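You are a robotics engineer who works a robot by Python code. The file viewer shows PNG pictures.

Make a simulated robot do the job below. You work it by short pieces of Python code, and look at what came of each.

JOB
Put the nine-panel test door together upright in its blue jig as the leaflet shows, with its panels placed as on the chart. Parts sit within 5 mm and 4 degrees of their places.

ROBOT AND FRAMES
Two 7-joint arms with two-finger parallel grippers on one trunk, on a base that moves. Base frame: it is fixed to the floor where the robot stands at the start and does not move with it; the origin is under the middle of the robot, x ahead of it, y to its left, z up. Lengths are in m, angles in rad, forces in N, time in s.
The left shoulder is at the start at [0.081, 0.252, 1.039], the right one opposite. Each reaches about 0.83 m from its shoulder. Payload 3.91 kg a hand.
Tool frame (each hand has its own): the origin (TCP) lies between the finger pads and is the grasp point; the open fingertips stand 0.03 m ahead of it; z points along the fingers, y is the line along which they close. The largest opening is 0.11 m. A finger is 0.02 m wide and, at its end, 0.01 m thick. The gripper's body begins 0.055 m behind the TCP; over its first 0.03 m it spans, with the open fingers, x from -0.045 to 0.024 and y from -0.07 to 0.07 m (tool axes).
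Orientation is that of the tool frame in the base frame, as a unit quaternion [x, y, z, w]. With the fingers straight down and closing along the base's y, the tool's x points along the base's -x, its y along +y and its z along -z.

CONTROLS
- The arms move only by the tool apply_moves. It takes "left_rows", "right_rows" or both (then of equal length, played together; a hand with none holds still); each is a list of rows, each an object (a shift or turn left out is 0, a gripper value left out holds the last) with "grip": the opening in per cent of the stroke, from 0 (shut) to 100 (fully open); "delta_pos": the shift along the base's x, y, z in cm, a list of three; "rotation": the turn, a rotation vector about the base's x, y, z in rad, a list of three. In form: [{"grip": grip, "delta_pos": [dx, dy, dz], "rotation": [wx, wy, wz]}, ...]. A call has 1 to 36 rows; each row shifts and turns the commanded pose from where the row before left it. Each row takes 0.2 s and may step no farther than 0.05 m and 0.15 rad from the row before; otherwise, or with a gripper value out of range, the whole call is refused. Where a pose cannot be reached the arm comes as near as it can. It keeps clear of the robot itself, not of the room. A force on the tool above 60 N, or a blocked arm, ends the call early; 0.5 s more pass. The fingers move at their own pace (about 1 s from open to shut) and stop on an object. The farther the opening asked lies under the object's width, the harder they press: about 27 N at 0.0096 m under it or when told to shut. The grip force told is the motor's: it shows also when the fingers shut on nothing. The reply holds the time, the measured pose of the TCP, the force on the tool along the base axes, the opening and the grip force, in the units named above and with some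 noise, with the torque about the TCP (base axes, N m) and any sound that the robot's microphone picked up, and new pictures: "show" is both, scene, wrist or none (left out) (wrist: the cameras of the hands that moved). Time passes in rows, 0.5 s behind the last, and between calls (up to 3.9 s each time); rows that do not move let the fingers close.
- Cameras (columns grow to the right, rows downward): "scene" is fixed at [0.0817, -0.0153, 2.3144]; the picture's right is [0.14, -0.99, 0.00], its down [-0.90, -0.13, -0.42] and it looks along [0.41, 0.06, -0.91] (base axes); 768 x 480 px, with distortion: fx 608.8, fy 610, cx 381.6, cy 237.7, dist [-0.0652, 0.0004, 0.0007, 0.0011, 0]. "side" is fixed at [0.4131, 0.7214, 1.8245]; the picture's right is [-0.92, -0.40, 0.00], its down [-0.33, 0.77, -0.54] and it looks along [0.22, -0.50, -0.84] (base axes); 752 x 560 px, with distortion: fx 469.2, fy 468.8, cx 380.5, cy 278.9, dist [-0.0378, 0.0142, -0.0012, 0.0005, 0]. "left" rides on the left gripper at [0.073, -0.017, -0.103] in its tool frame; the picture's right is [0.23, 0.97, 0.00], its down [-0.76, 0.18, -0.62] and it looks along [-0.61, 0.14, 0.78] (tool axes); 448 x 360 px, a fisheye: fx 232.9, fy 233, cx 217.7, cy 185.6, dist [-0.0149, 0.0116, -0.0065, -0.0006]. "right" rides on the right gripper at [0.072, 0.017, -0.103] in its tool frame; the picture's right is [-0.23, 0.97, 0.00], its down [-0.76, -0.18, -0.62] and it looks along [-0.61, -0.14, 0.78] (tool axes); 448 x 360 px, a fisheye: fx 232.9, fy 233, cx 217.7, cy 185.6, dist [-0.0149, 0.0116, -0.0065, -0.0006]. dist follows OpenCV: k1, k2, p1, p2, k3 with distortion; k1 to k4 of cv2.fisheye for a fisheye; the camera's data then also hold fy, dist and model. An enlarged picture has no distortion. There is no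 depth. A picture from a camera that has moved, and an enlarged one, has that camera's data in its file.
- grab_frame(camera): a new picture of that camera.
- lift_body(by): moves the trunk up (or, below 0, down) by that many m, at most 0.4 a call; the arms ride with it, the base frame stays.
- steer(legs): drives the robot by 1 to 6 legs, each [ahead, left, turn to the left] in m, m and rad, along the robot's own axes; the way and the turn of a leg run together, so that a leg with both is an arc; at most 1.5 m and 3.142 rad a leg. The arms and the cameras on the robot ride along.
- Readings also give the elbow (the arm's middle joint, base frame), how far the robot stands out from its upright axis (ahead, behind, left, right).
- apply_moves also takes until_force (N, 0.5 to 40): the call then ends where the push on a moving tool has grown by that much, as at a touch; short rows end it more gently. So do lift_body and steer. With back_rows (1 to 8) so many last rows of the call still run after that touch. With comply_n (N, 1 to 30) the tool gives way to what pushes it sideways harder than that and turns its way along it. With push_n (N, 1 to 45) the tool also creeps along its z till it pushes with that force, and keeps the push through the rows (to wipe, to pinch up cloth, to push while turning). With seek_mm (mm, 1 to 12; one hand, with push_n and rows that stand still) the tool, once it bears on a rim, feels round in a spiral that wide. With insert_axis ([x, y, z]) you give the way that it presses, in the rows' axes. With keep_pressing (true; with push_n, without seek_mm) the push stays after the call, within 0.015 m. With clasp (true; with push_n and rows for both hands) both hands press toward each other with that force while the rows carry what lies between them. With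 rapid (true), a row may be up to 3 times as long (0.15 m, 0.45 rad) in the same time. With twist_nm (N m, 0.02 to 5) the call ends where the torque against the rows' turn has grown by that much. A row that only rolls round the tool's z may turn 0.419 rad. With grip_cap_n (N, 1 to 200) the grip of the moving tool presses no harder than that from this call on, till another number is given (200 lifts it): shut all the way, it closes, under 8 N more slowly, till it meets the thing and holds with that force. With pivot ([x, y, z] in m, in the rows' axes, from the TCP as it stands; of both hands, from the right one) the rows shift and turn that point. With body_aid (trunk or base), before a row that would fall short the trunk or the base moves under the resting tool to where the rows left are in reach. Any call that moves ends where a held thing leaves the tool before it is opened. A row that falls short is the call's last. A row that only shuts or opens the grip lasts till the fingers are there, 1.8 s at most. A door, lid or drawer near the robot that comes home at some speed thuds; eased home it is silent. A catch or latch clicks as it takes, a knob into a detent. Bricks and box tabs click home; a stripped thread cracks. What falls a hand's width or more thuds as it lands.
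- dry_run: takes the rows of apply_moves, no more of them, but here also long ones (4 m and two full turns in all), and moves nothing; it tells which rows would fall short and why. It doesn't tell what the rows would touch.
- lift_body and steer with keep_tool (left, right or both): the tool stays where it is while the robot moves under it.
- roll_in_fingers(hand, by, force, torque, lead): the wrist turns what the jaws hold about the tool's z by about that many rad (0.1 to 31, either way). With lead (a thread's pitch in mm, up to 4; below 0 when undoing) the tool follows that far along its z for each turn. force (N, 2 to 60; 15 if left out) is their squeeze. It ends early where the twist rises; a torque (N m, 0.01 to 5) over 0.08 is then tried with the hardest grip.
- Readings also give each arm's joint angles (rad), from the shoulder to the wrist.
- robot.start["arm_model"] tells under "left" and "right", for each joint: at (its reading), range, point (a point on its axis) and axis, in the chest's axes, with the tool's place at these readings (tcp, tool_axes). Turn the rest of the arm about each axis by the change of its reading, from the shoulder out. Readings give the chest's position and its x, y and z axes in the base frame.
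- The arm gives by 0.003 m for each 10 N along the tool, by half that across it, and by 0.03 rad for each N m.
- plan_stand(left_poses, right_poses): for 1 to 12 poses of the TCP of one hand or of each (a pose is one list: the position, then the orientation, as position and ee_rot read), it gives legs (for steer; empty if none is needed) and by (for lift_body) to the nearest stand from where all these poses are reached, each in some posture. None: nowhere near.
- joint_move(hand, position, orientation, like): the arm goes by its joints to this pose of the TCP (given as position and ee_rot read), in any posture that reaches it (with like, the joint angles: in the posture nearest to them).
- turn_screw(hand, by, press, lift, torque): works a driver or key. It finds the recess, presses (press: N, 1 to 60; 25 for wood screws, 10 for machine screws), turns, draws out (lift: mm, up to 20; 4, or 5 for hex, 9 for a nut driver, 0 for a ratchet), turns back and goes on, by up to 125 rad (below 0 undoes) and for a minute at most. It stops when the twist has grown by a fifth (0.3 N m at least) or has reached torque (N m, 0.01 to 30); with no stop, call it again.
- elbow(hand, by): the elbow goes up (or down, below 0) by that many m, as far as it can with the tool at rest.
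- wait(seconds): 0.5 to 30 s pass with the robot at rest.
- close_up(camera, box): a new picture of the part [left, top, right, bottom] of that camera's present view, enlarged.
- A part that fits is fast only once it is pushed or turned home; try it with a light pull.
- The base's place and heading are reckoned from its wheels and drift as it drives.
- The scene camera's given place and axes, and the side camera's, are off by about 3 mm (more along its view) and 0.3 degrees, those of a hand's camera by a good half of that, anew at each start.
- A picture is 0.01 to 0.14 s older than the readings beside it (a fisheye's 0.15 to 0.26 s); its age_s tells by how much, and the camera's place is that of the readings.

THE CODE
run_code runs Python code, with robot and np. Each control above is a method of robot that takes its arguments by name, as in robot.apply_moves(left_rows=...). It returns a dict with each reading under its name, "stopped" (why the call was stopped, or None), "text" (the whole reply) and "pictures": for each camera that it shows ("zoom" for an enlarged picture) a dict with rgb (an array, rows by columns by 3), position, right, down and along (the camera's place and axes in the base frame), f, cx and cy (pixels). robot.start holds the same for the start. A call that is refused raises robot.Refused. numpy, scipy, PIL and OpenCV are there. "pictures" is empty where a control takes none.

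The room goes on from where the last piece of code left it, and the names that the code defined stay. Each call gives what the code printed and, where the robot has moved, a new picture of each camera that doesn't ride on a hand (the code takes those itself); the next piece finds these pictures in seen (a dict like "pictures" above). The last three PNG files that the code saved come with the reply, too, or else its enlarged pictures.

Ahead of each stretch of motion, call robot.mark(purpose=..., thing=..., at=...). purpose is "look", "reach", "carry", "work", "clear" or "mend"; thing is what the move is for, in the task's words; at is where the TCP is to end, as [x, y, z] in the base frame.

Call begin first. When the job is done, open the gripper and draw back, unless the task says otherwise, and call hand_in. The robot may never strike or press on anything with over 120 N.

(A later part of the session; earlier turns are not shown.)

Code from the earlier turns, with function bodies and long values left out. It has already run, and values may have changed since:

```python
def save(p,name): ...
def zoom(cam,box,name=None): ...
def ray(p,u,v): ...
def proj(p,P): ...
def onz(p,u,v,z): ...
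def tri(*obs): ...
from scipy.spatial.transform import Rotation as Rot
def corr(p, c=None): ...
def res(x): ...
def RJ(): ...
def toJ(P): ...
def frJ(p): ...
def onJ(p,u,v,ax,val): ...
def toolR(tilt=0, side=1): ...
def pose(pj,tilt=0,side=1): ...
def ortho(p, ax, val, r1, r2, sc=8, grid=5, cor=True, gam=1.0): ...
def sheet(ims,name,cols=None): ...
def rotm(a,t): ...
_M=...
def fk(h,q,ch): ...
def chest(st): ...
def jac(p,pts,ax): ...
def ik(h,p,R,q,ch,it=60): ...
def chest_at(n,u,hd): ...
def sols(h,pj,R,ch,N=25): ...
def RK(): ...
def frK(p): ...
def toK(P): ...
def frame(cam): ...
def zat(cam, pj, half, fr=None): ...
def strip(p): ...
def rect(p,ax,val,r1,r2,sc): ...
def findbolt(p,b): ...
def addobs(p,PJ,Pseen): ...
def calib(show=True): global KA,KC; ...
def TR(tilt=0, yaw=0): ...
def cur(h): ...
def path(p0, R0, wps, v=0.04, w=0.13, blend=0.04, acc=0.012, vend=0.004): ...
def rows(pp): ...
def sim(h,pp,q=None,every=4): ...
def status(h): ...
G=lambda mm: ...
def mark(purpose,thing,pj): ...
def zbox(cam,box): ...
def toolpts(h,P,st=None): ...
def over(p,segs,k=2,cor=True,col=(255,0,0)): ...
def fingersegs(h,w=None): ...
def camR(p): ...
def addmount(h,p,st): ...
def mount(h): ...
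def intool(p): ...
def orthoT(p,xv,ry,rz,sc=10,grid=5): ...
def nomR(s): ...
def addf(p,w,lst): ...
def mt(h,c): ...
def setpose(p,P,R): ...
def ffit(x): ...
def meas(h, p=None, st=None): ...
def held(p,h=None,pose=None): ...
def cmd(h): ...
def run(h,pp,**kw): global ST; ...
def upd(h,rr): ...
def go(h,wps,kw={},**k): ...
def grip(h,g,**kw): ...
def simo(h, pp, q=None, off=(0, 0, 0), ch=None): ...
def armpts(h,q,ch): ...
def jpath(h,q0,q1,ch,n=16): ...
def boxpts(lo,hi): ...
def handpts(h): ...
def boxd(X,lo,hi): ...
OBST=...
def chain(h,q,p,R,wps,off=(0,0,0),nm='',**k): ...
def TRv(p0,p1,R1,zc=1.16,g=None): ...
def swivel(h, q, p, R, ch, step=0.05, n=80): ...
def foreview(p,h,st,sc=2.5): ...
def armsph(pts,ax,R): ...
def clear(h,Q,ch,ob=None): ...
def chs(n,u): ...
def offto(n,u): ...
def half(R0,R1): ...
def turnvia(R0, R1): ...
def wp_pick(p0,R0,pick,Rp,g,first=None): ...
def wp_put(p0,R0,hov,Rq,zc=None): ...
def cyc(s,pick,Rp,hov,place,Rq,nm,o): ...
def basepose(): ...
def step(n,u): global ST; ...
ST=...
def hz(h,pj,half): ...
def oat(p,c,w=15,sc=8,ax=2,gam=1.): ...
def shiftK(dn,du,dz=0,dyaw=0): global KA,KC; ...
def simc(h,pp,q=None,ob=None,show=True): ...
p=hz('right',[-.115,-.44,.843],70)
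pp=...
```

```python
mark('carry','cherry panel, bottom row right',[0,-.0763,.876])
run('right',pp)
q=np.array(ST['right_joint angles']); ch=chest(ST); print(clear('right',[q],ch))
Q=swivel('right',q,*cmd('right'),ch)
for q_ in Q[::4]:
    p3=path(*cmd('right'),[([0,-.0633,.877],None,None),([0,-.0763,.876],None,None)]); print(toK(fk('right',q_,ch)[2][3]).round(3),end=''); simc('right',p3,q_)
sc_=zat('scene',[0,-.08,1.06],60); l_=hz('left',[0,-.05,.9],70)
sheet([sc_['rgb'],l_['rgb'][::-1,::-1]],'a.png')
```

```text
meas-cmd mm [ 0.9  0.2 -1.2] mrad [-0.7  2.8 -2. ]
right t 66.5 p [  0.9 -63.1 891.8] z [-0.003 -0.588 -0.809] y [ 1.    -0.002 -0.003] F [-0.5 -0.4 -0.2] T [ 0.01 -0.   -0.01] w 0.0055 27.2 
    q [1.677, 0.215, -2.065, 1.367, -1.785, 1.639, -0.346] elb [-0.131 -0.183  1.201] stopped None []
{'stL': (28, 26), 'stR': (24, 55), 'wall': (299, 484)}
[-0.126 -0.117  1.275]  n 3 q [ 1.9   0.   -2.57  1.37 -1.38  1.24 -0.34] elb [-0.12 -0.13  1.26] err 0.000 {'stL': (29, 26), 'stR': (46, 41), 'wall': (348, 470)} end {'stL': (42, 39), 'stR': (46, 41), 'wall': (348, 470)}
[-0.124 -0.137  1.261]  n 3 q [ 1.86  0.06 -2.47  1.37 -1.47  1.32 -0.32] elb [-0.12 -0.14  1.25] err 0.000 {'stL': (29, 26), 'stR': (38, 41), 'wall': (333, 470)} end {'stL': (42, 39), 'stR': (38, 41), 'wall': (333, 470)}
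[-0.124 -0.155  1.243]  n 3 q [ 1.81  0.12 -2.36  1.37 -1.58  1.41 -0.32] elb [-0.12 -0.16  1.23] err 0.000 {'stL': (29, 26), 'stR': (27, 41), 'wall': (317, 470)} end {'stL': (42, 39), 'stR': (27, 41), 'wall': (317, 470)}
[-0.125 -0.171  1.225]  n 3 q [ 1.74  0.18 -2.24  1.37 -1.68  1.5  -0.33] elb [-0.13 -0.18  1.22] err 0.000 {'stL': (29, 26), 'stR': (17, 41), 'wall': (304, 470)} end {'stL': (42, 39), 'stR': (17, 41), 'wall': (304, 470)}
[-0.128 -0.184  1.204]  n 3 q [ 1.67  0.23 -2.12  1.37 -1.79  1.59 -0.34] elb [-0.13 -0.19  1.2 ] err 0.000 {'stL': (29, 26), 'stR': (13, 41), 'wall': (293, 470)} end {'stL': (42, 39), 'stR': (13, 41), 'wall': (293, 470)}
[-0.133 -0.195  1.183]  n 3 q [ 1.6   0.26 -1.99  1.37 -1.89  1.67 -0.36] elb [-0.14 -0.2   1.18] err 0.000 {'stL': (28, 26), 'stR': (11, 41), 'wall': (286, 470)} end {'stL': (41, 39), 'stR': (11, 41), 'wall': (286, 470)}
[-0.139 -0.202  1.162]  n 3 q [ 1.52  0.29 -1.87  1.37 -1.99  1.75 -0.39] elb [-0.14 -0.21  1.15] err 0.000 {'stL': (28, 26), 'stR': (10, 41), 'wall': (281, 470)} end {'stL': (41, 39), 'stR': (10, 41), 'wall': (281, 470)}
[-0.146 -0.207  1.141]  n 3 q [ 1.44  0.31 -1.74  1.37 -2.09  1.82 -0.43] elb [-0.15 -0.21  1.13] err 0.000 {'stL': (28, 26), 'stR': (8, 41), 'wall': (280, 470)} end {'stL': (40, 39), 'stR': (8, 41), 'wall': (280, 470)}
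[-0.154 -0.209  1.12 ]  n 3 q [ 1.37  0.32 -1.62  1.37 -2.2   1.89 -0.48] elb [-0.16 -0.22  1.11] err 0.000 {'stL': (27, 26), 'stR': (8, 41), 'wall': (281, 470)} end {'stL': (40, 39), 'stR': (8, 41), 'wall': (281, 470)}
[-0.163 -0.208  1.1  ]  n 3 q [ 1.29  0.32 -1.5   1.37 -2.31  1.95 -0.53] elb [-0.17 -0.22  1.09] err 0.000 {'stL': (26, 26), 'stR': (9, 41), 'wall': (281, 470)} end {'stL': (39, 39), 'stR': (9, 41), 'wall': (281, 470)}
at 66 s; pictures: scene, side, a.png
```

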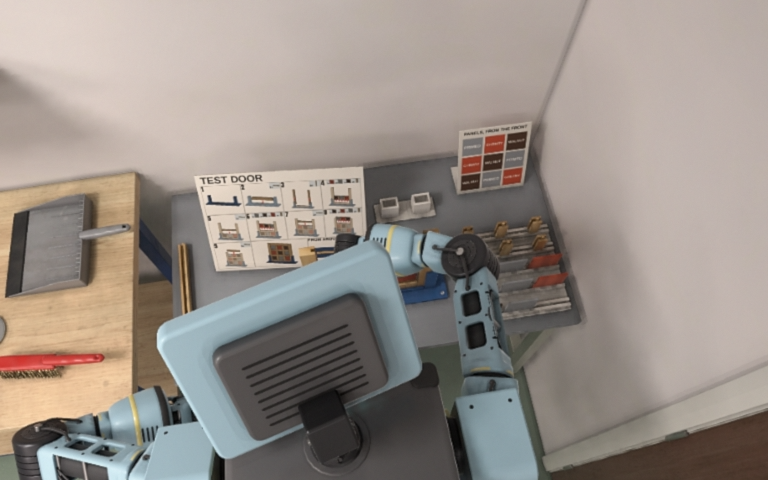

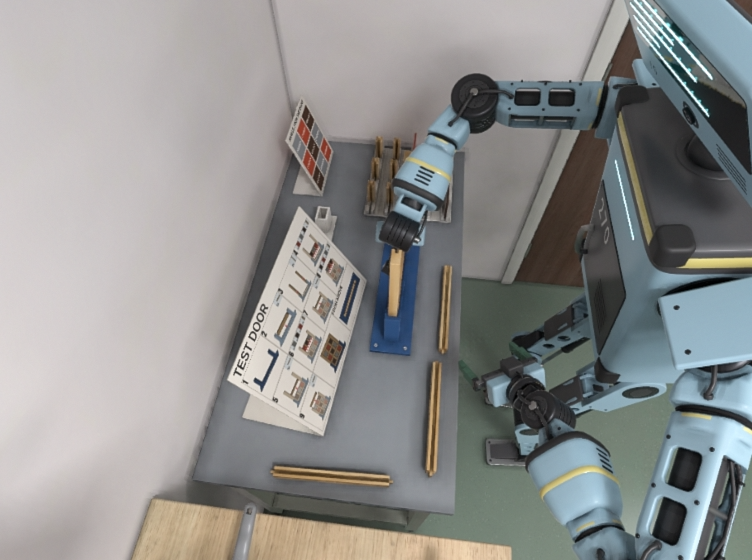

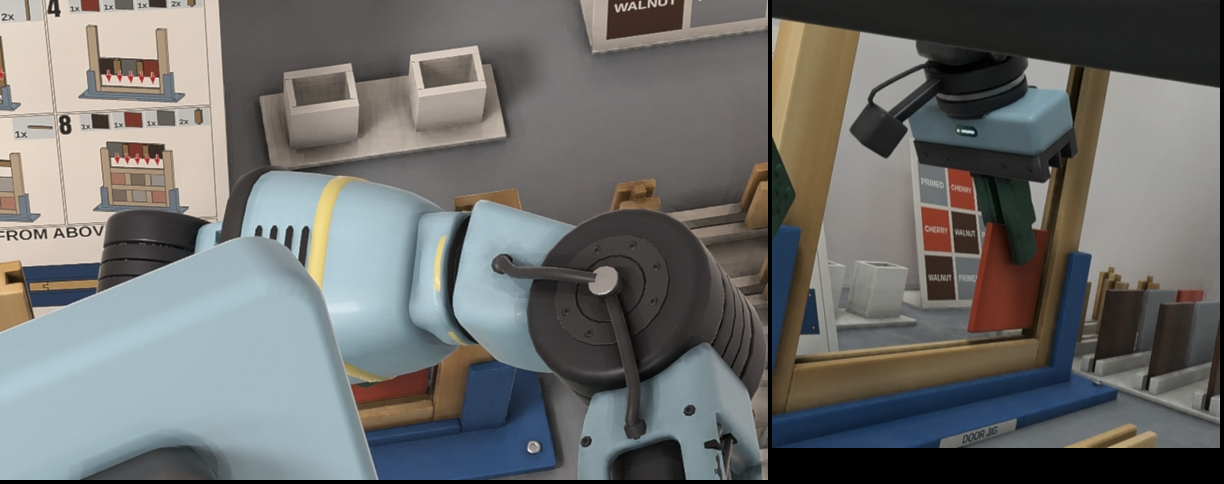

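```python
def elbow(h,by):
    global ST
    ST=robot.elbow(hand=h,by=by); upd(h,[]); status(h)
elbow('right',0.05)
def viewpanel(uc,zb,zr,side=1,name='a.png'):
    # uc: the held panel's middle (mm), zb: its lower edge, zr: the rail's top; side: +1 camera toward +u
    ue=uc+40*side
    p=hz('right',[0,ue/1000,(zb+12)/1000],62); p2=hz('right',[0,(uc-20*side)/1000,(zb+25)/1000],62)
    r=(min(ue-45*side,ue+35*side),max(ue-45*side,ue+35*side)); us=-122*side
    ims=[ortho(p,2,zr,r,(-15,15),9),ortho(p,2,zb,r,(-15,15),9)]
    sheet([np.vstack(ims),ortho(p,1,ue,(-15,15),(zb-5,zb+55),9),ortho(p2,1,us,(-15,15),(zr-5,zr+75),7)],name)
    return p,p2
p,p2=viewpanel(-78,811,803); sheet([p['rgb'],p2['rgb']],'b.png')
```

```text
meas-cmd mm [ 0.6 -0.2 -1.3] mrad [-0.7  2.8 -2. ]
right t 67.7 p [  0.6 -63.5 891.7] z [-0.003 -0.588 -0.809] y [ 1.    -0.002 -0.003] F [ 0.8 -0.1 -0.4] T [ 0.02 -0.01  0.02] w 0.0055 27.5 
    q [1.85, 0.082, -2.377, 1.365, -1.513, 1.405, -0.328] elb [-0.124 -0.147  1.249] stopped None []
at 68 s; pictures: scene, side, a.png, b.png
```

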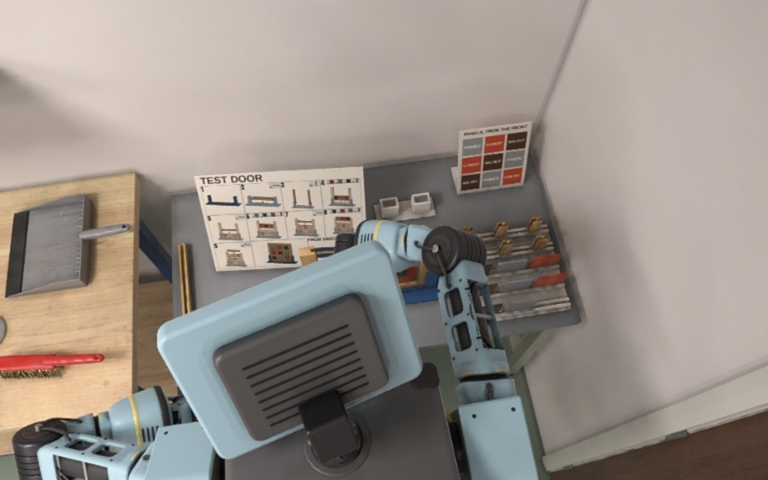

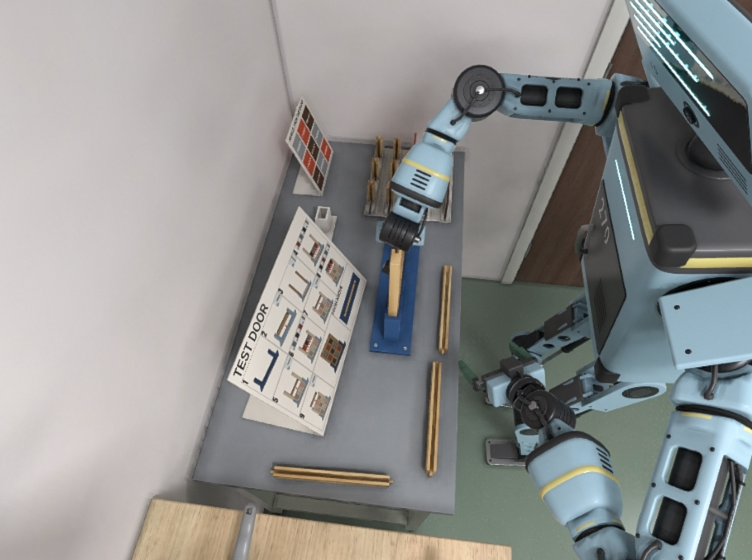

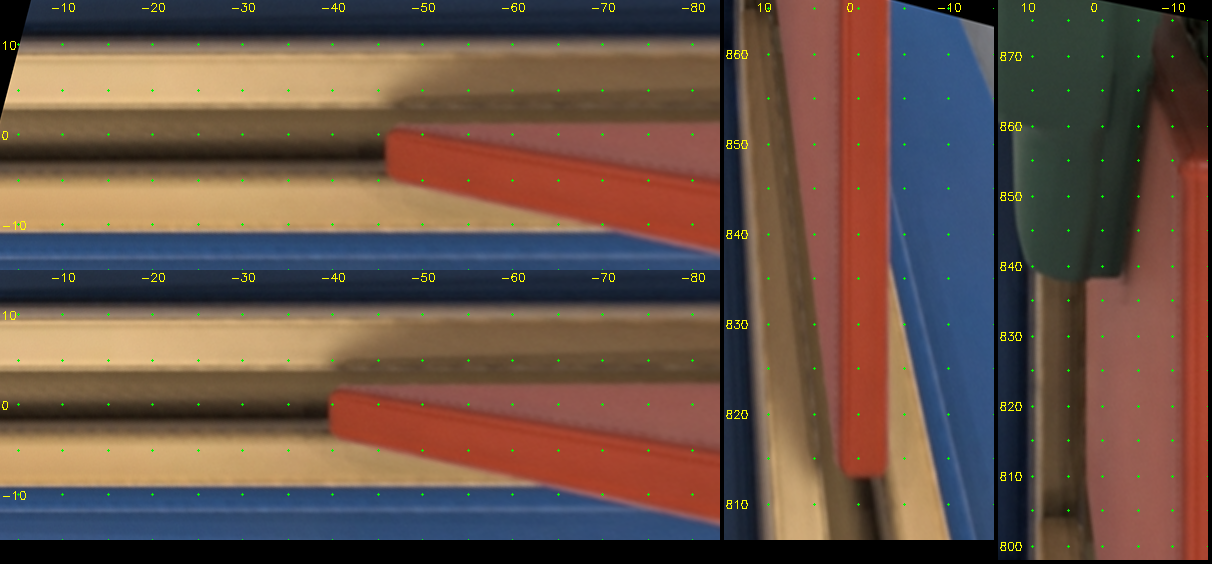

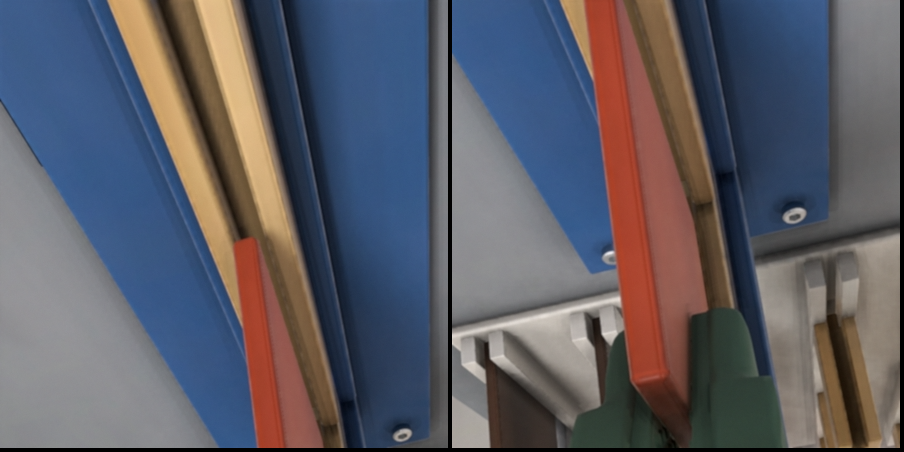

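```python
l_=hz('left',[0,-.07,.83],45)
sheet([ortho(l_,0,-3,(-145,-20),(785,905),5),ortho(l_,0,-10,(-145,-20),(785,905),5)],'a.png')
```

```text
at 68 s; pictures: a.png
```

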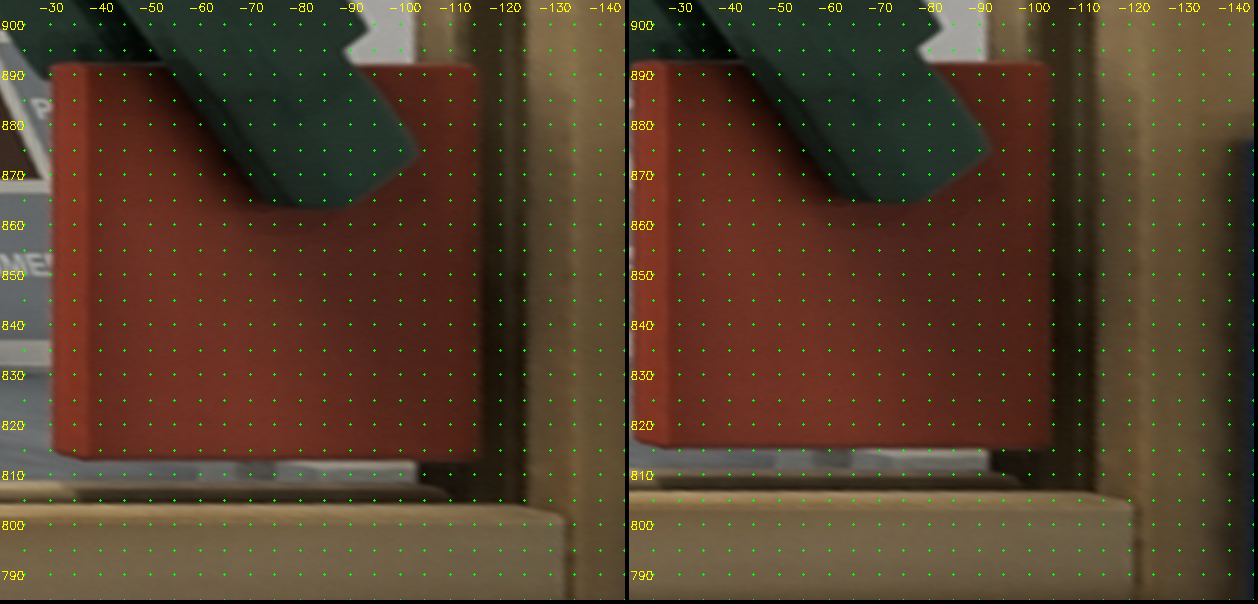

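```python
Rr=Rot.from_euler('z',-.003).as_matrix()@TR(36)
go('right',[([-.0003,-.0633,.889],Rr,None),([-.0003,-.0633,.8765],None,None),([-.0003,-.0766,.8765],None,None),([-.0003,-.0766,.8742],None,None)],kw=dict(until_force=4),v=.004,blend=.003,vend=.002)
l_=hz('left',[0,-.07,.83],45); p,p2=viewpanel(-91,794,803,name='b.png')
sheet([ortho(l_,0,-3,(-145,-20),(785,905),5),ortho(l_,0,-10,(-145,-20),(785,905),5)],'a.png')
```

```text
!! resync right stopped in row 8 (right hand): the force on the tool changed by as much as was asked; the commanded pose now lies on the row's line, as far along as the tool got planned [-0.0003 -0.0766  0.8742]
time_s: 70.1
left_position: [0.348, 0.2797, 0.9126]
left_ee_rot: [0.345, 0.817, -0.179, 0.426]
left_wrist_force: [0.5, 0.6, 0.0]
left_wrist_torque: [0.03, -0.01, 0.02]
left_gripper_width: 0.1096
left_grip_force: 0.1
left_joint angles: [1.089, 1.243, -1.841, 2.423, -0.072, -0.353, 0.895]
left_elbow: [0.0899, 0.6299, 1.1541]
right_position: [0.6555, 0.0237, 0.8775]
right_ee_rot: [0.565, 0.765, -0.184, 0.248]
right_wrist_force: [0.5, -0.2, 0.7]
right_wrist_torque: [-0.01, 0.02, 0.03]
right_gripper_width: 0.0055
right_grip_force: 26.5
right_joint angles: [1.707, 0.199, -2.175, 1.358, -1.731, 1.545, -0.335]
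right_elbow: [0.5653, -0.1141, 1.2097]
right joints allow a turn about the tool's z of: [3.316, -2.618]
trunk travel left (down, up): [-0.498, 0.017]
robot x, y, heading: [0.1456, 0.0601, 0.305]
stands out: [0.533, 0.28, 0.624, 0.372]
chest position: [0.1446, 0.0615, 1.2482]
chest axes: [[0.9364, 0.291, -0.1963], [-0.2968, 0.9549, 0.0], [0.1875, 0.0583, 0.9805]]
stopped in row 8 (right hand): the force on the tool changed by as much as was asked; the commanded pose now lies on the row's line, as far along as the tool got
    meas-cmd mm [ 0.6 -0.3 -0.6] mrad [0.4 1.3 1.5]
right t 70.1 p [ -0.5 -75.9 875.1] z [-0.002 -0.587 -0.809] y [ 1.    -0.001 -0.001] F [ 0.4 -0.3  0.7] T [-0.    0.02  0.03] w 0.0055 26.5 
    q [1.707, 0.199, -2.175, 1.358, -1.731, 1.545, -0.335] elb [-0.127 -0.181  1.207] stopped stopped in row 8 (right hand): the force on the tool changed by as much as was asked; the commanded pose now lies on the row's line, as far along as the tool got []
at 70 s; pictures: scene, side, b.png, a.png
```

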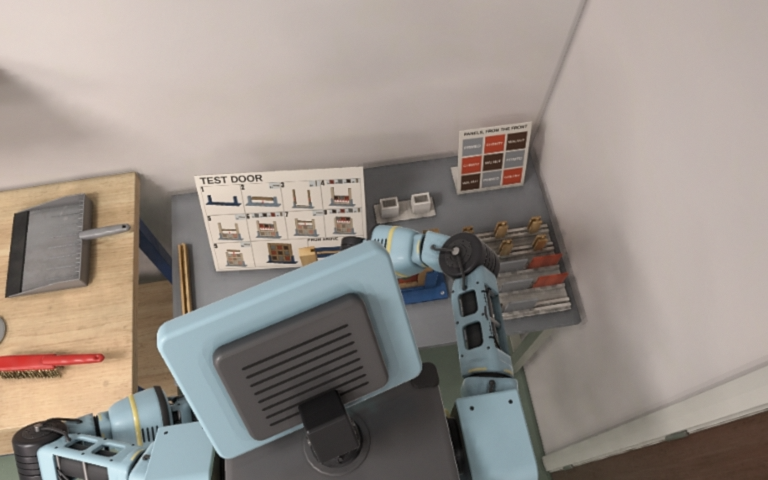

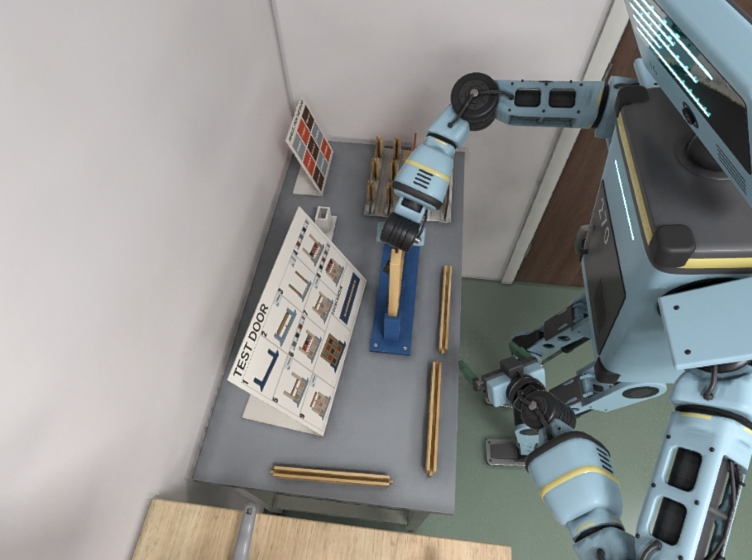

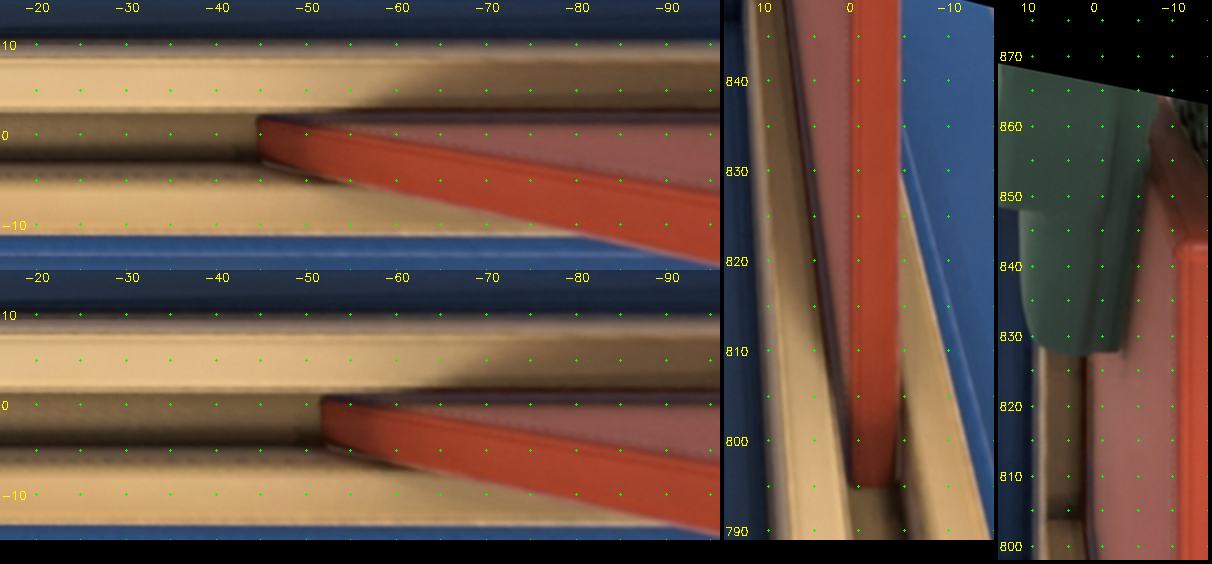

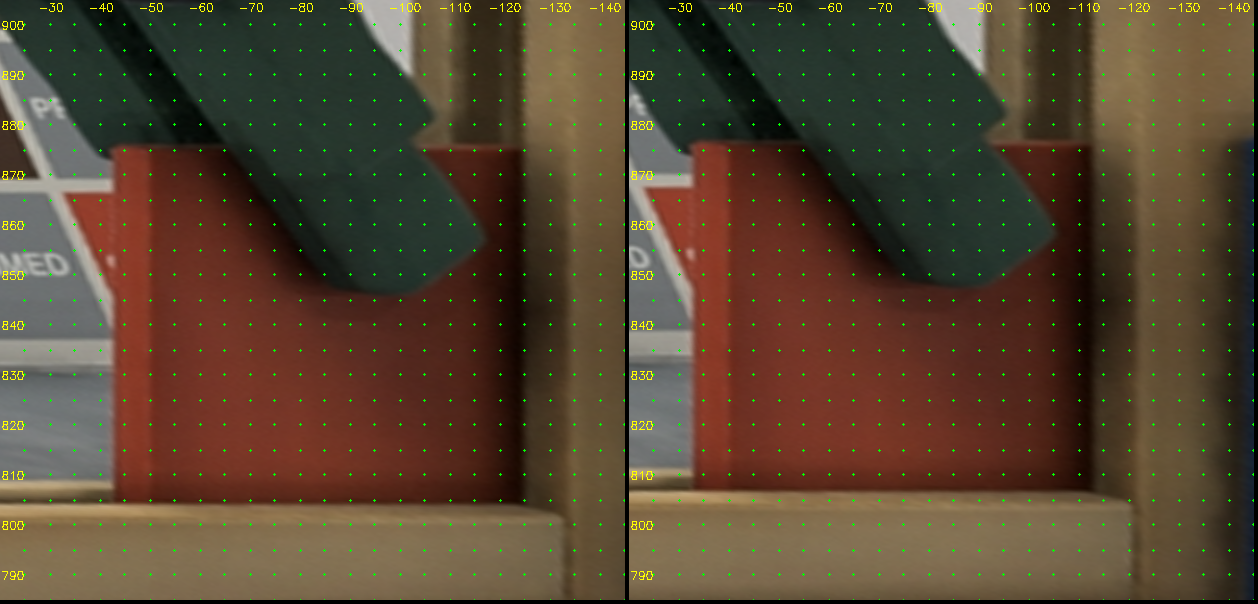

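```python
def relax(h,q,p,R,ch,k=.35,mg=.45):
    rng=_M[h]['rng']; g=np.maximum(0,rng[:,0]+mg-q)-np.maximum(0,q-rng[:,1]+mg)
    if not g.any(): return q
    pp_,RR,pts,ax=fk(h,q,ch); N=np.linalg.svd(jac(pp_,pts,ax))[2][-1]
    return ik(h,p,R,np.clip(q+k*N*(N@g),rng[:,0],rng[:,1]),ch)[0]
RX=dict(k=.6,mg=.45)
def simo(h,pp,q=None,off=(0,0,0),ch=None):
    q=np.array(ST[h+'_joint angles'] if q is None else q); ch=chest(ST); ch=(ch[0]+RK()@np.array(off),ch[1]); Q=[];E=[];W=[];er=0
    for i,(p,R,g) in enumerate(pp):
        q,e=ik(h,frK(p),RK()@R,q,ch); er=max(er,e)
        if i: q=relax(h,q,frK(p),RK()@R,ch,**RX)
        pts=fk(h,q,ch)[2]; Q.append(q);E.append(toK(pts[3]));W.append(toK(pts[5]))
    return np.array(Q),np.array(E),np.array(W),er
tests=[([2.334,1.019,-1.983,2.089,-1.279,1.501,-0.572],path([-.0958,-.167,1.1355],TR(),[([-.115,-.36,1.02],None,None),([-.115,-.456,.93],TR(36),None),([-.115,-.456,.885],None,None)]),[1.682,1.278,-2.129,1.78,-2.278,1.367,-0.784]),
([1.587,1.208,-2.14,1.691,-2.299,1.279,-0.726],pp,[1.677,0.215,-2.065,1.367,-1.785,1.639,-0.346]),
([1.85,0.082,-2.377,1.365,-1.513,1.405,-0.328],path([0,-.0633,.893],TR(36),[([0,-.0633,.8765],None,None),([0,-.0766,.8755],None,None)],v=.004),[1.707,0.199,-2.175,1.358,-1.731,1.545,-0.335])]
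for k_,mg in((.6,.45),(1,.45),(.4,.5),(.3,.6),(1,.4)):
    RX=dict(k=k_,mg=mg); print(RX,[round(float(simo('right',t[1],t[0])[0][-1][2]-t[2][2]),3) for t in tests])
```

```text
{'k': 0.6, 'mg': 0.45} [-0.033, -0.088, 0.001]
{'k': 1, 'mg': 0.45} [0.001, -0.085, 0.04]
{'k': 0.4, 'mg': 0.5} [-0.035, -0.071, -0.012]
{'k': 0.3, 'mg': 0.6} [-0.001, -0.046, -0.011]
{'k': 1, 'mg': 0.4} [-0.048, -0.107, -0.005]
at 70 s; pictures: none, as the robot has not moved
```

```python
RX=dict(k=.3,mg=.62)
p0,R0=cmd('right')
for t in(22,25,28):
    du=.012*np.tan(np.radians(t)); print(t)
    pp=path(p0,R0,[([0,-.058,.92],R0,None),([-.125,-.06,.96],None,None),([-.11,-.28,.96],TR(t),None),([.0497,-.375+du,.93],None,None),([.0497,-.375+du,.845],None,None)],blend=.04); q=simc('right',pp)
    p2=path(pp[-1][0],TR(t),[([.0497,-.375+du,.95],None,None),([-.12,-.27,.98],None,None),([-.125,-.05,.98],None,None),([0,-.044+du,.975],None,None),([0,-.044+du,.96],None,None)]); q=simc('right',p2,q)
    p3=path(p2[-1][0],TR(t),[([0,-.044+du,.875],None,None),([0,-.046+du,.87],None,None)],v=.005); q=simc('right',p3,q)
for nm,P,R in(('L',[0,.079,.874],TR(13,180)),('L8',[0,.072,.874],TR(9,180)),('mL',[0,.046,.87],TR(0,180)),('M',[0,.0,.874],TR(-8,180)),('M12',[0,.0,.874],TR(-12,180)),('rail',[0,0,.9],TR(0,180)),('rail',[0,0.01,.9],TR(-8,180)),('rail+',[0,-.02,.9],TR(10))):
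    Q=swivel('right',[1.7,.2,-2.1,1.4,-1.5,1.0,2.6 if R[1,0]<0 else -.4],P,R,chest(ST))
    print(nm,[(round(q[2],2),clear('right',[q],chest(ST),{k:OBST[k] for k in('stL','stR')})) for q in (Q[np.argmin(abs(Q[:,2]-x))] for x in(-2.1,-1.9))])
```

```text
22
  n 18 q [ 1.58  0.78 -2.    1.11 -1.83  1.17 -1.06] elb [-0.21 -0.36  1.18] err 0.000 {'stL': (27, 23), 'stR': (16, 14), 'wall': (67, 159)} end {'stL': (367, 351), 'stR': (89, 78), 'wall': (135, 159)}
  n 18 q [ 1.85  0.32 -2.01  1.55 -1.62  1.52 -0.35] elb [-0.13 -0.22  1.26] err 0.000 {'stL': (58, 18), 'stR': (54, 13), 'wall': (63, 159)} end {'stL': (58, 18), 'stR': (54, 61), 'wall': (267, 490)}
  n 19 q [ 1.66  0.28 -2.02  1.41 -1.76  1.44 -0.36] elb [-0.13 -0.21  1.19] err 0.000 {'stL': (44, 18), 'stR': (8, 59), 'wall': (267, 488)} end {'stL': (46, 20), 'stR': (8, 59), 'wall': (279, 488)}
25
  n 18 q [ 1.58  0.76 -2.01  1.12 -1.88  1.19 -1.01] elb [-0.21 -0.35  1.18] err 0.000 {'stL': (27, 23), 'stR': (16, 9), 'wall': (72, 164)} end {'stL': (358, 346), 'stR': (80, 73), 'wall': (138, 164)}
  n 18 q [ 1.85  0.29 -2.03  1.53 -1.62  1.55 -0.34] elb [-0.13 -0.21  1.26] err 0.000 {'stL': (47, 13), 'stR': (54, 8), 'wall': (68, 164)} end {'stL': (47, 13), 'stR': (58, 66), 'wall': (277, 495)}
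  n 19 q [ 1.66  0.25 -2.04  1.39 -1.76  1.47 -0.35] elb [-0.13 -0.2   1.19] err 0.000 {'stL': (35, 13), 'stR': (16, 64), 'wall': (277, 493)} end {'stL': (36, 15), 'stR': (16, 64), 'wall': (290, 493)}
28
  n 18 q [ 1.57  0.75 -2.02  1.13 -1.93  1.22 -0.97] elb [-0.2  -0.35  1.18] err 0.000 {'stL': (27, 23), 'stR': (16, 5), 'wall': (77, 168)} end {'stL': (349, 342), 'stR': (71, 69), 'wall': (142, 168)}
  n 18 q [ 1.86  0.25 -2.05  1.5  -1.61  1.58 -0.33] elb [-0.13 -0.2   1.26] err 0.000 {'stL': (37, 9), 'stR': (44, 4), 'wall': (72, 168)} end {'stL': (37, 9), 'stR': (63, 70), 'wall': (287, 499)}
  n 19 q [ 1.66  0.21 -2.07  1.36 -1.75  1.5  -0.34] elb [-0.13 -0.18  1.19] err 0.000 {'stL': (25, 9), 'stR': (25, 68), 'wall': (287, 497)} end {'stL': (27, 11), 'stR': (25, 68), 'wall': (300, 497)}
L [(np.float64(-2.09), {'stL': (31, 11), 'stR': (17, 73)}), (np.float64(-1.9), {'stL': (31, 11), 'stR': (10, 73)})]
L8 [(np.float64(-2.11), {'stL': (28, 14), 'stR': (25, 74)}), (np.float64(-1.9), {'stL': (28, 14), 'stR': (15, 74)})]
mL [(np.float64(-2.11), {'stL': (29, 29), 'stR': (26, 68)}), (np.float64(-1.9), {'stL': (29, 29), 'stR': (18, 68)})]
M [(np.float64(-2.09), {'stL': (49, 58), 'stR': (15, 35)}), (np.float64(-1.9), {'stL': (49, 58), 'stR': (2, 35)})]
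M12 [(np.float64(-2.11), {'stL': (36, 50), 'stR': (20, 43)}), (np.float64(-1.89), {'stL': (36, 50), 'stR': (12, 43)})]
rail [(np.float64(-2.09), {'stL': (74, 75), 'stR': (11, 22)}), (np.float64(-1.9), {'stL': (74, 75), 'stR': (7, 22)})]
rail [(np.float64(-2.09), {'stL': (39, 48), 'stR': (34, 45)}), (np.float64(-1.91), {'stL': (39, 48), 'stR': (19, 45)})]
rail+ [(np.float64(-2.09), {'stL': (62, 20), 'stR': (18, 67)}), (np.float64(-1.9), {'stL': (62, 20), 'stR': (5, 67)})]
at 70 s; pictures: none, as the robot has not moved
```

```python
def TL(lean=0,roll=0):
    return Rot.from_euler('x',-lean,degrees=True).as_matrix()@Rot.from_euler('z',-roll,degrees=True).as_matrix()@TR()
p0,R0=cmd('right')
for t in(27,30):
    du=.012*np.tan(np.radians(t)); print(t)
    pp=path(p0,R0,[([0,-.060,.925],R0,None),([-.125,-.06,.98],TL(34,15),None),([-.13,-.26,1.02],TL(30,90),None),([.0497,-.375+du,.95],TL(t,180),None),([.0497,-.375+du,.885],None,None)],blend=.04,w=.148); q=simc('right',pp)
    p2=path(pp[-1][0]-[0,0,.04],TL(t,180),[([.0497,-.375+du,.95],None,None),([-.125,-.32,.98],None,None),([-.135,-.05,.98],None,None),([0,-.044+du,.975],None,None),([0,-.044+du,.96],None,None)]); q=simc('right',p2,q)
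    p3=path(p2[-1][0],TL(t,180),[([0,-.044+du,.875],None,None),([0,-.046+du,.87],None,None)],v=.005); q=simc('right',p3,q)
```

```text
27
  n 28 q [ 1.64  0.81 -1.97  1.22 -1.93  1.3   2.15] elb [-0.21 -0.36  1.2 ] err 0.000 {'stL': (29, 25), 'stR': (16, 11), 'wall': (74, 134)} end {'stL': (352, 392), 'stR': (74, 111), 'wall': (128, 134)}
  n 20 q [ 1.64  0.33 -1.72  1.51 -1.86  1.81  2.77] elb [-0.14 -0.22  1.19] err 0.019 {'stL': (40, 61), 'stR': (37, 36), 'wall': (51, 134)} end {'stL': (40, 61), 'stR': (37, 36), 'wall': (274, 465)}
  n 19 q [ 1.62  0.24 -2.    1.37 -1.8   1.53  2.79] elb [-0.13 -0.19  1.18] err 0.000 {'stL': (28, 61), 'stR': (21, 34), 'wall': (274, 463)} end {'stL': (30, 63), 'stR': (21, 34), 'wall': (294, 463)}
30
  n 28 q [ 1.63  0.79 -1.98  1.23 -1.97  1.33  2.18] elb [-0.21 -0.36  1.2 ] err 0.000 {'stL': (29, 25), 'stR': (16, 11), 'wall': (75, 142)} end {'stL': (343, 386), 'stR': (65, 105), 'wall': (132, 142)}
  n 20 q [ 1.66  0.3  -1.77  1.49 -1.84  1.83  2.78] elb [-0.13 -0.21  1.2 ] err 0.024 {'stL': (29, 55), 'stR': (42, 44), 'wall': (55, 142)} end {'stL': (29, 55), 'stR': (42, 44), 'wall': (283, 473)}
  n 19 q [ 1.63  0.2  -2.03  1.34 -1.79  1.56  2.8 ] elb [-0.13 -0.18  1.18] err 0.000 {'stL': (19, 55), 'stR': (26, 42), 'wall': (283, 471)} end {'stL': (21, 57), 'stR': (26, 42), 'wall': (305, 471)}
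at 70 s; pictures: none, as the robot has not moved
```

```python
t=28; du=.0064
pp=path(p0,R0,[([0,-.060,.925],R0,None),([-.145,-.06,.98],TL(34,10),None),([-.145,-.28,1.02],TL(30,80),None),([.0497,-.375+du,.95],TL(t,180),None),([.0497,-.375+du,.885],None,None)],blend=.04,w=.148); q=simc('right',pp)
p2=path(pp[-1][0]-[0,0,.04],TL(t,180),[([.0497,-.375+du,.95],TL(t,180),None),([-.12,-.32,.98],TL(t,168),None),([-.125,-.05,.98],TL(t,155),None),([0,-.044+du,.975],TL(t,180),None),([0,-.044+du,.96],None,None)]); q=simc('right',p2,q)
print(simo('right',p2,simo('right',pp)[0][-1])[0].max(0).round(2))
print(robot.dry_run(right_rows=rows(pp))['text'])
```

```text
n 29 q [ 1.63  0.81 -1.97  1.22 -1.95  1.31  2.16] elb [-0.21 -0.36  1.2 ] err 0.000 {'stL': (29, 24), 'stR': (16, 28), 'wall': (62, 137)} end {'stL': (349, 390), 'stR': (71, 109), 'wall': (129, 137)}
  n 20 q [ 1.85  0.25 -2.04  1.5  -1.62  1.59  2.81] elb [-0.13 -0.2   1.26] err 0.000 {'stL': (37, 53), 'stR': (59, 36), 'wall': (54, 137)} end {'stL': (37, 59), 'stR': (62, 39), 'wall': (287, 468)}
[ 1.88  1.19 -1.95  2.18 -1.61  1.72  2.81]
every row is in reach
at 70 s; pictures: scene, side
```

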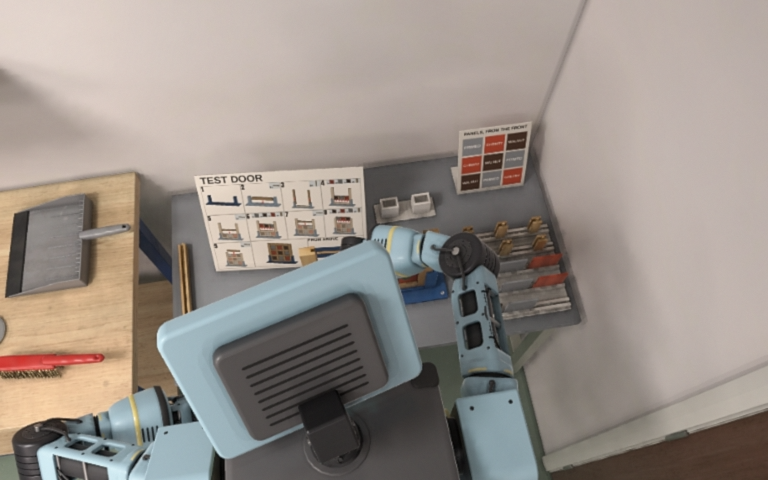

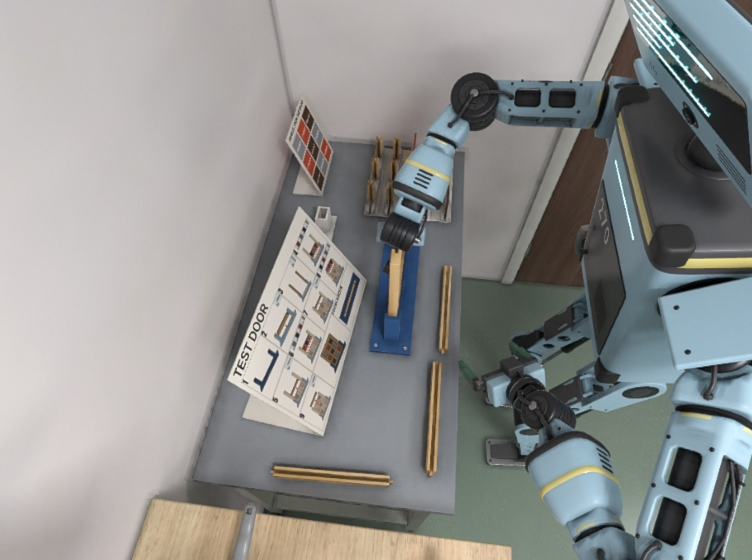

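```python
def runp(h,pp,pre=None,**kw):
    rr=(pre or [])+rows(pp); assert len(rr)<=36,len(rr)
    return run(h,rr,**kw)
mark('reach','muntin, bottom row right',[.0497,-.3686,.845])
runp('right',pp,[{'grip':G(34)}])
p=hz('right',[.0497,-.375,.842],45); l_=hz('left',[0,-.07,.83],45)
sheet([oat(p,[.0497,-.375,.842],25,9),p['rgb'],ortho(l_,0,-3,(-145,-20),(785,905),4)],'a.png')
```

```text
meas-cmd mm [ 0.8  1.  -1.6] mrad [-7.   1.2  0.4]
right t 76.8 p [  50.5 -367.6  883.4] z [-0.001 -0.476 -0.88 ] y [-1.    -0.     0.001] F [-0.3 -0.2  0.4] T [-0.03 -0.    0.  ] w 0.0342 0.0 
    q [1.682, 0.773, -2.072, 1.201, -1.887, 1.271, 2.171] elb [-0.205 -0.356  1.205] stopped None []
at 77 s; pictures: scene, side, a.png
```

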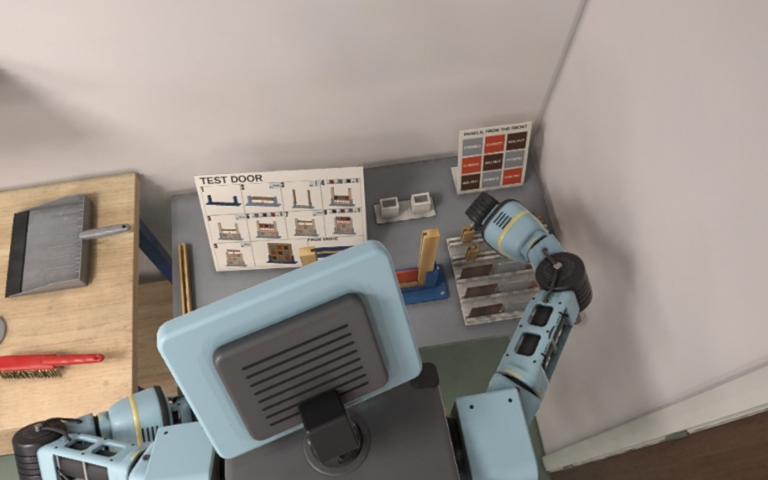

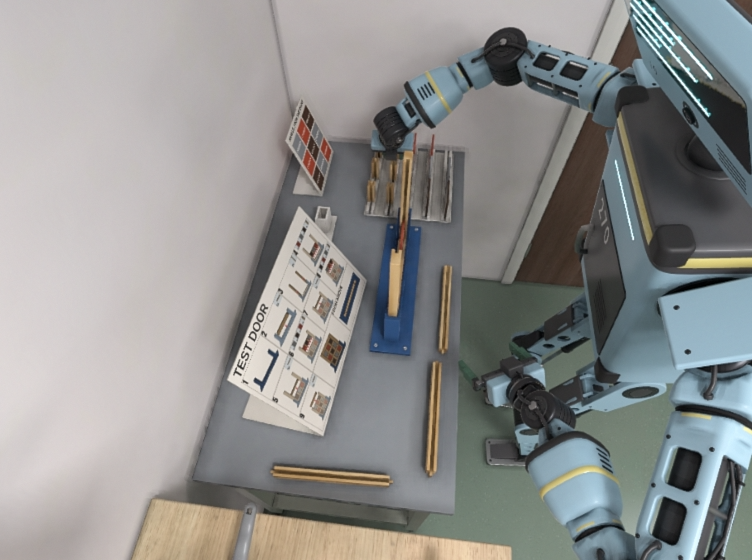

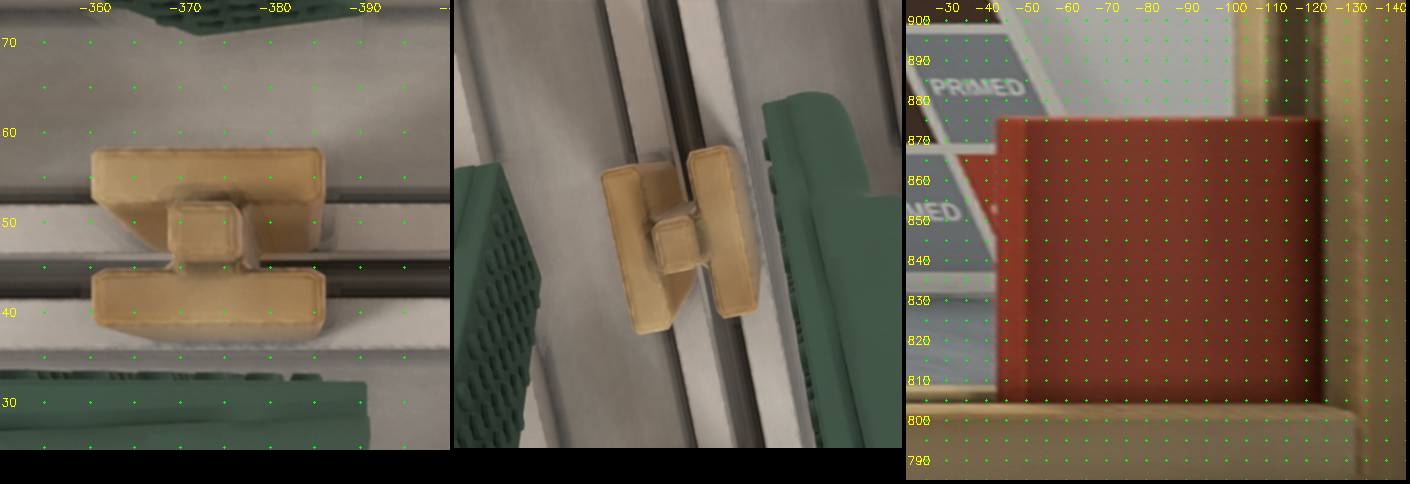

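```python
go('right',[([.0486,-.3672,.845],None,None)],v=.025)
grip('right',0); print(ST['right_mean force'])
mark('carry','muntin, bottom row right',[0,-.040,.87])
pp=path(*cmd('right'),[([.0486,-.3672,.96],TL(28,180),None),([-.12,-.32,.98],TL(28,168),None),([-.125,-.05,.98],TL(28,155),None),([-.0005,-.0376,.975],TL(28,180),None),([-.0005,-.0376,.955],None,None)],blend=.035); simc('right',pp)
runp('right',pp)
p=hz('right',[0,-.05,.875],50); l_=hz('left',[0,-.05,.88],45)
sheet([ortho(p,2,874.5,(-95,-25),(-18,18),9),ortho(p,2,888,(-95,-25),(-18,18),9),ortho(p,2,803,(-95,-25),(-18,18),9),p['rgb'],ortho(l_,0,-10,(-75,-5),(855,960),5),ortho(l_,0,-3,(-75,-5),(855,960),5)],'a.png',2)
```

```text
meas-cmd mm [ 1.6  0.3 -1.9] mrad [-7.   1.2  0.4]
right t 77.7 p [  50.2 -366.9  843.1] z [-0.001 -0.476 -0.88 ] y [-1.    -0.     0.001] F [-0.5 -1.5  0.3] T [ 0.01 -0.    0.02] w 0.0342 0.0 
    q [1.592, 0.724, -2.066, 1.115, -1.897, 1.206, 2.18] elb [-0.198 -0.341  1.181] stopped None []
    meas-cmd mm [1.8 0.  1.1] mrad [ 0.3  1.2 -1.2]
right t 78.3 p [  50.4 -367.2  846.1] z [-0.002 -0.469 -0.883] y [-1.     0.001  0.001] F [-0.4 -0.3  0.8] T [0.01 0.03 0.02] w 0.0198 26.7 
    q [1.593, 0.726, -2.063, 1.112, -1.894, 1.204, 2.173] elb [-0.198 -0.342  1.182] stopped None []
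[-0.37, -0.27, 0.25]
  n 20 q [ 1.84  0.25 -2.04  1.5  -1.63  1.58  2.81] elb [-0.13 -0.2   1.25] err 0.000 {'stL': (34, 53), 'stR': (59, 36), 'wall': (54, 138)} end {'stL': (34, 59), 'stR': (59, 39), 'wall': (288, 468)}
    meas-cmd mm [ 1.3  1.1 -1.3] mrad [-2.7 -0.5  2.1]
right t 82.9 p [  0.8 -36.5 953.7] z [ 0.001 -0.472 -0.882] y [-1.    -0.002 -0.   ] F [ 0.6 -0.3 -0.4] T [-0.03  0.02 -0.02] w 0.0198 27.2 
    q [1.772, 0.272, -1.948, 1.48, -1.705, 1.658, 2.796] elb [-0.13  -0.205  1.233] stopped None []
at 83 s; pictures: scene, side, a.png
```

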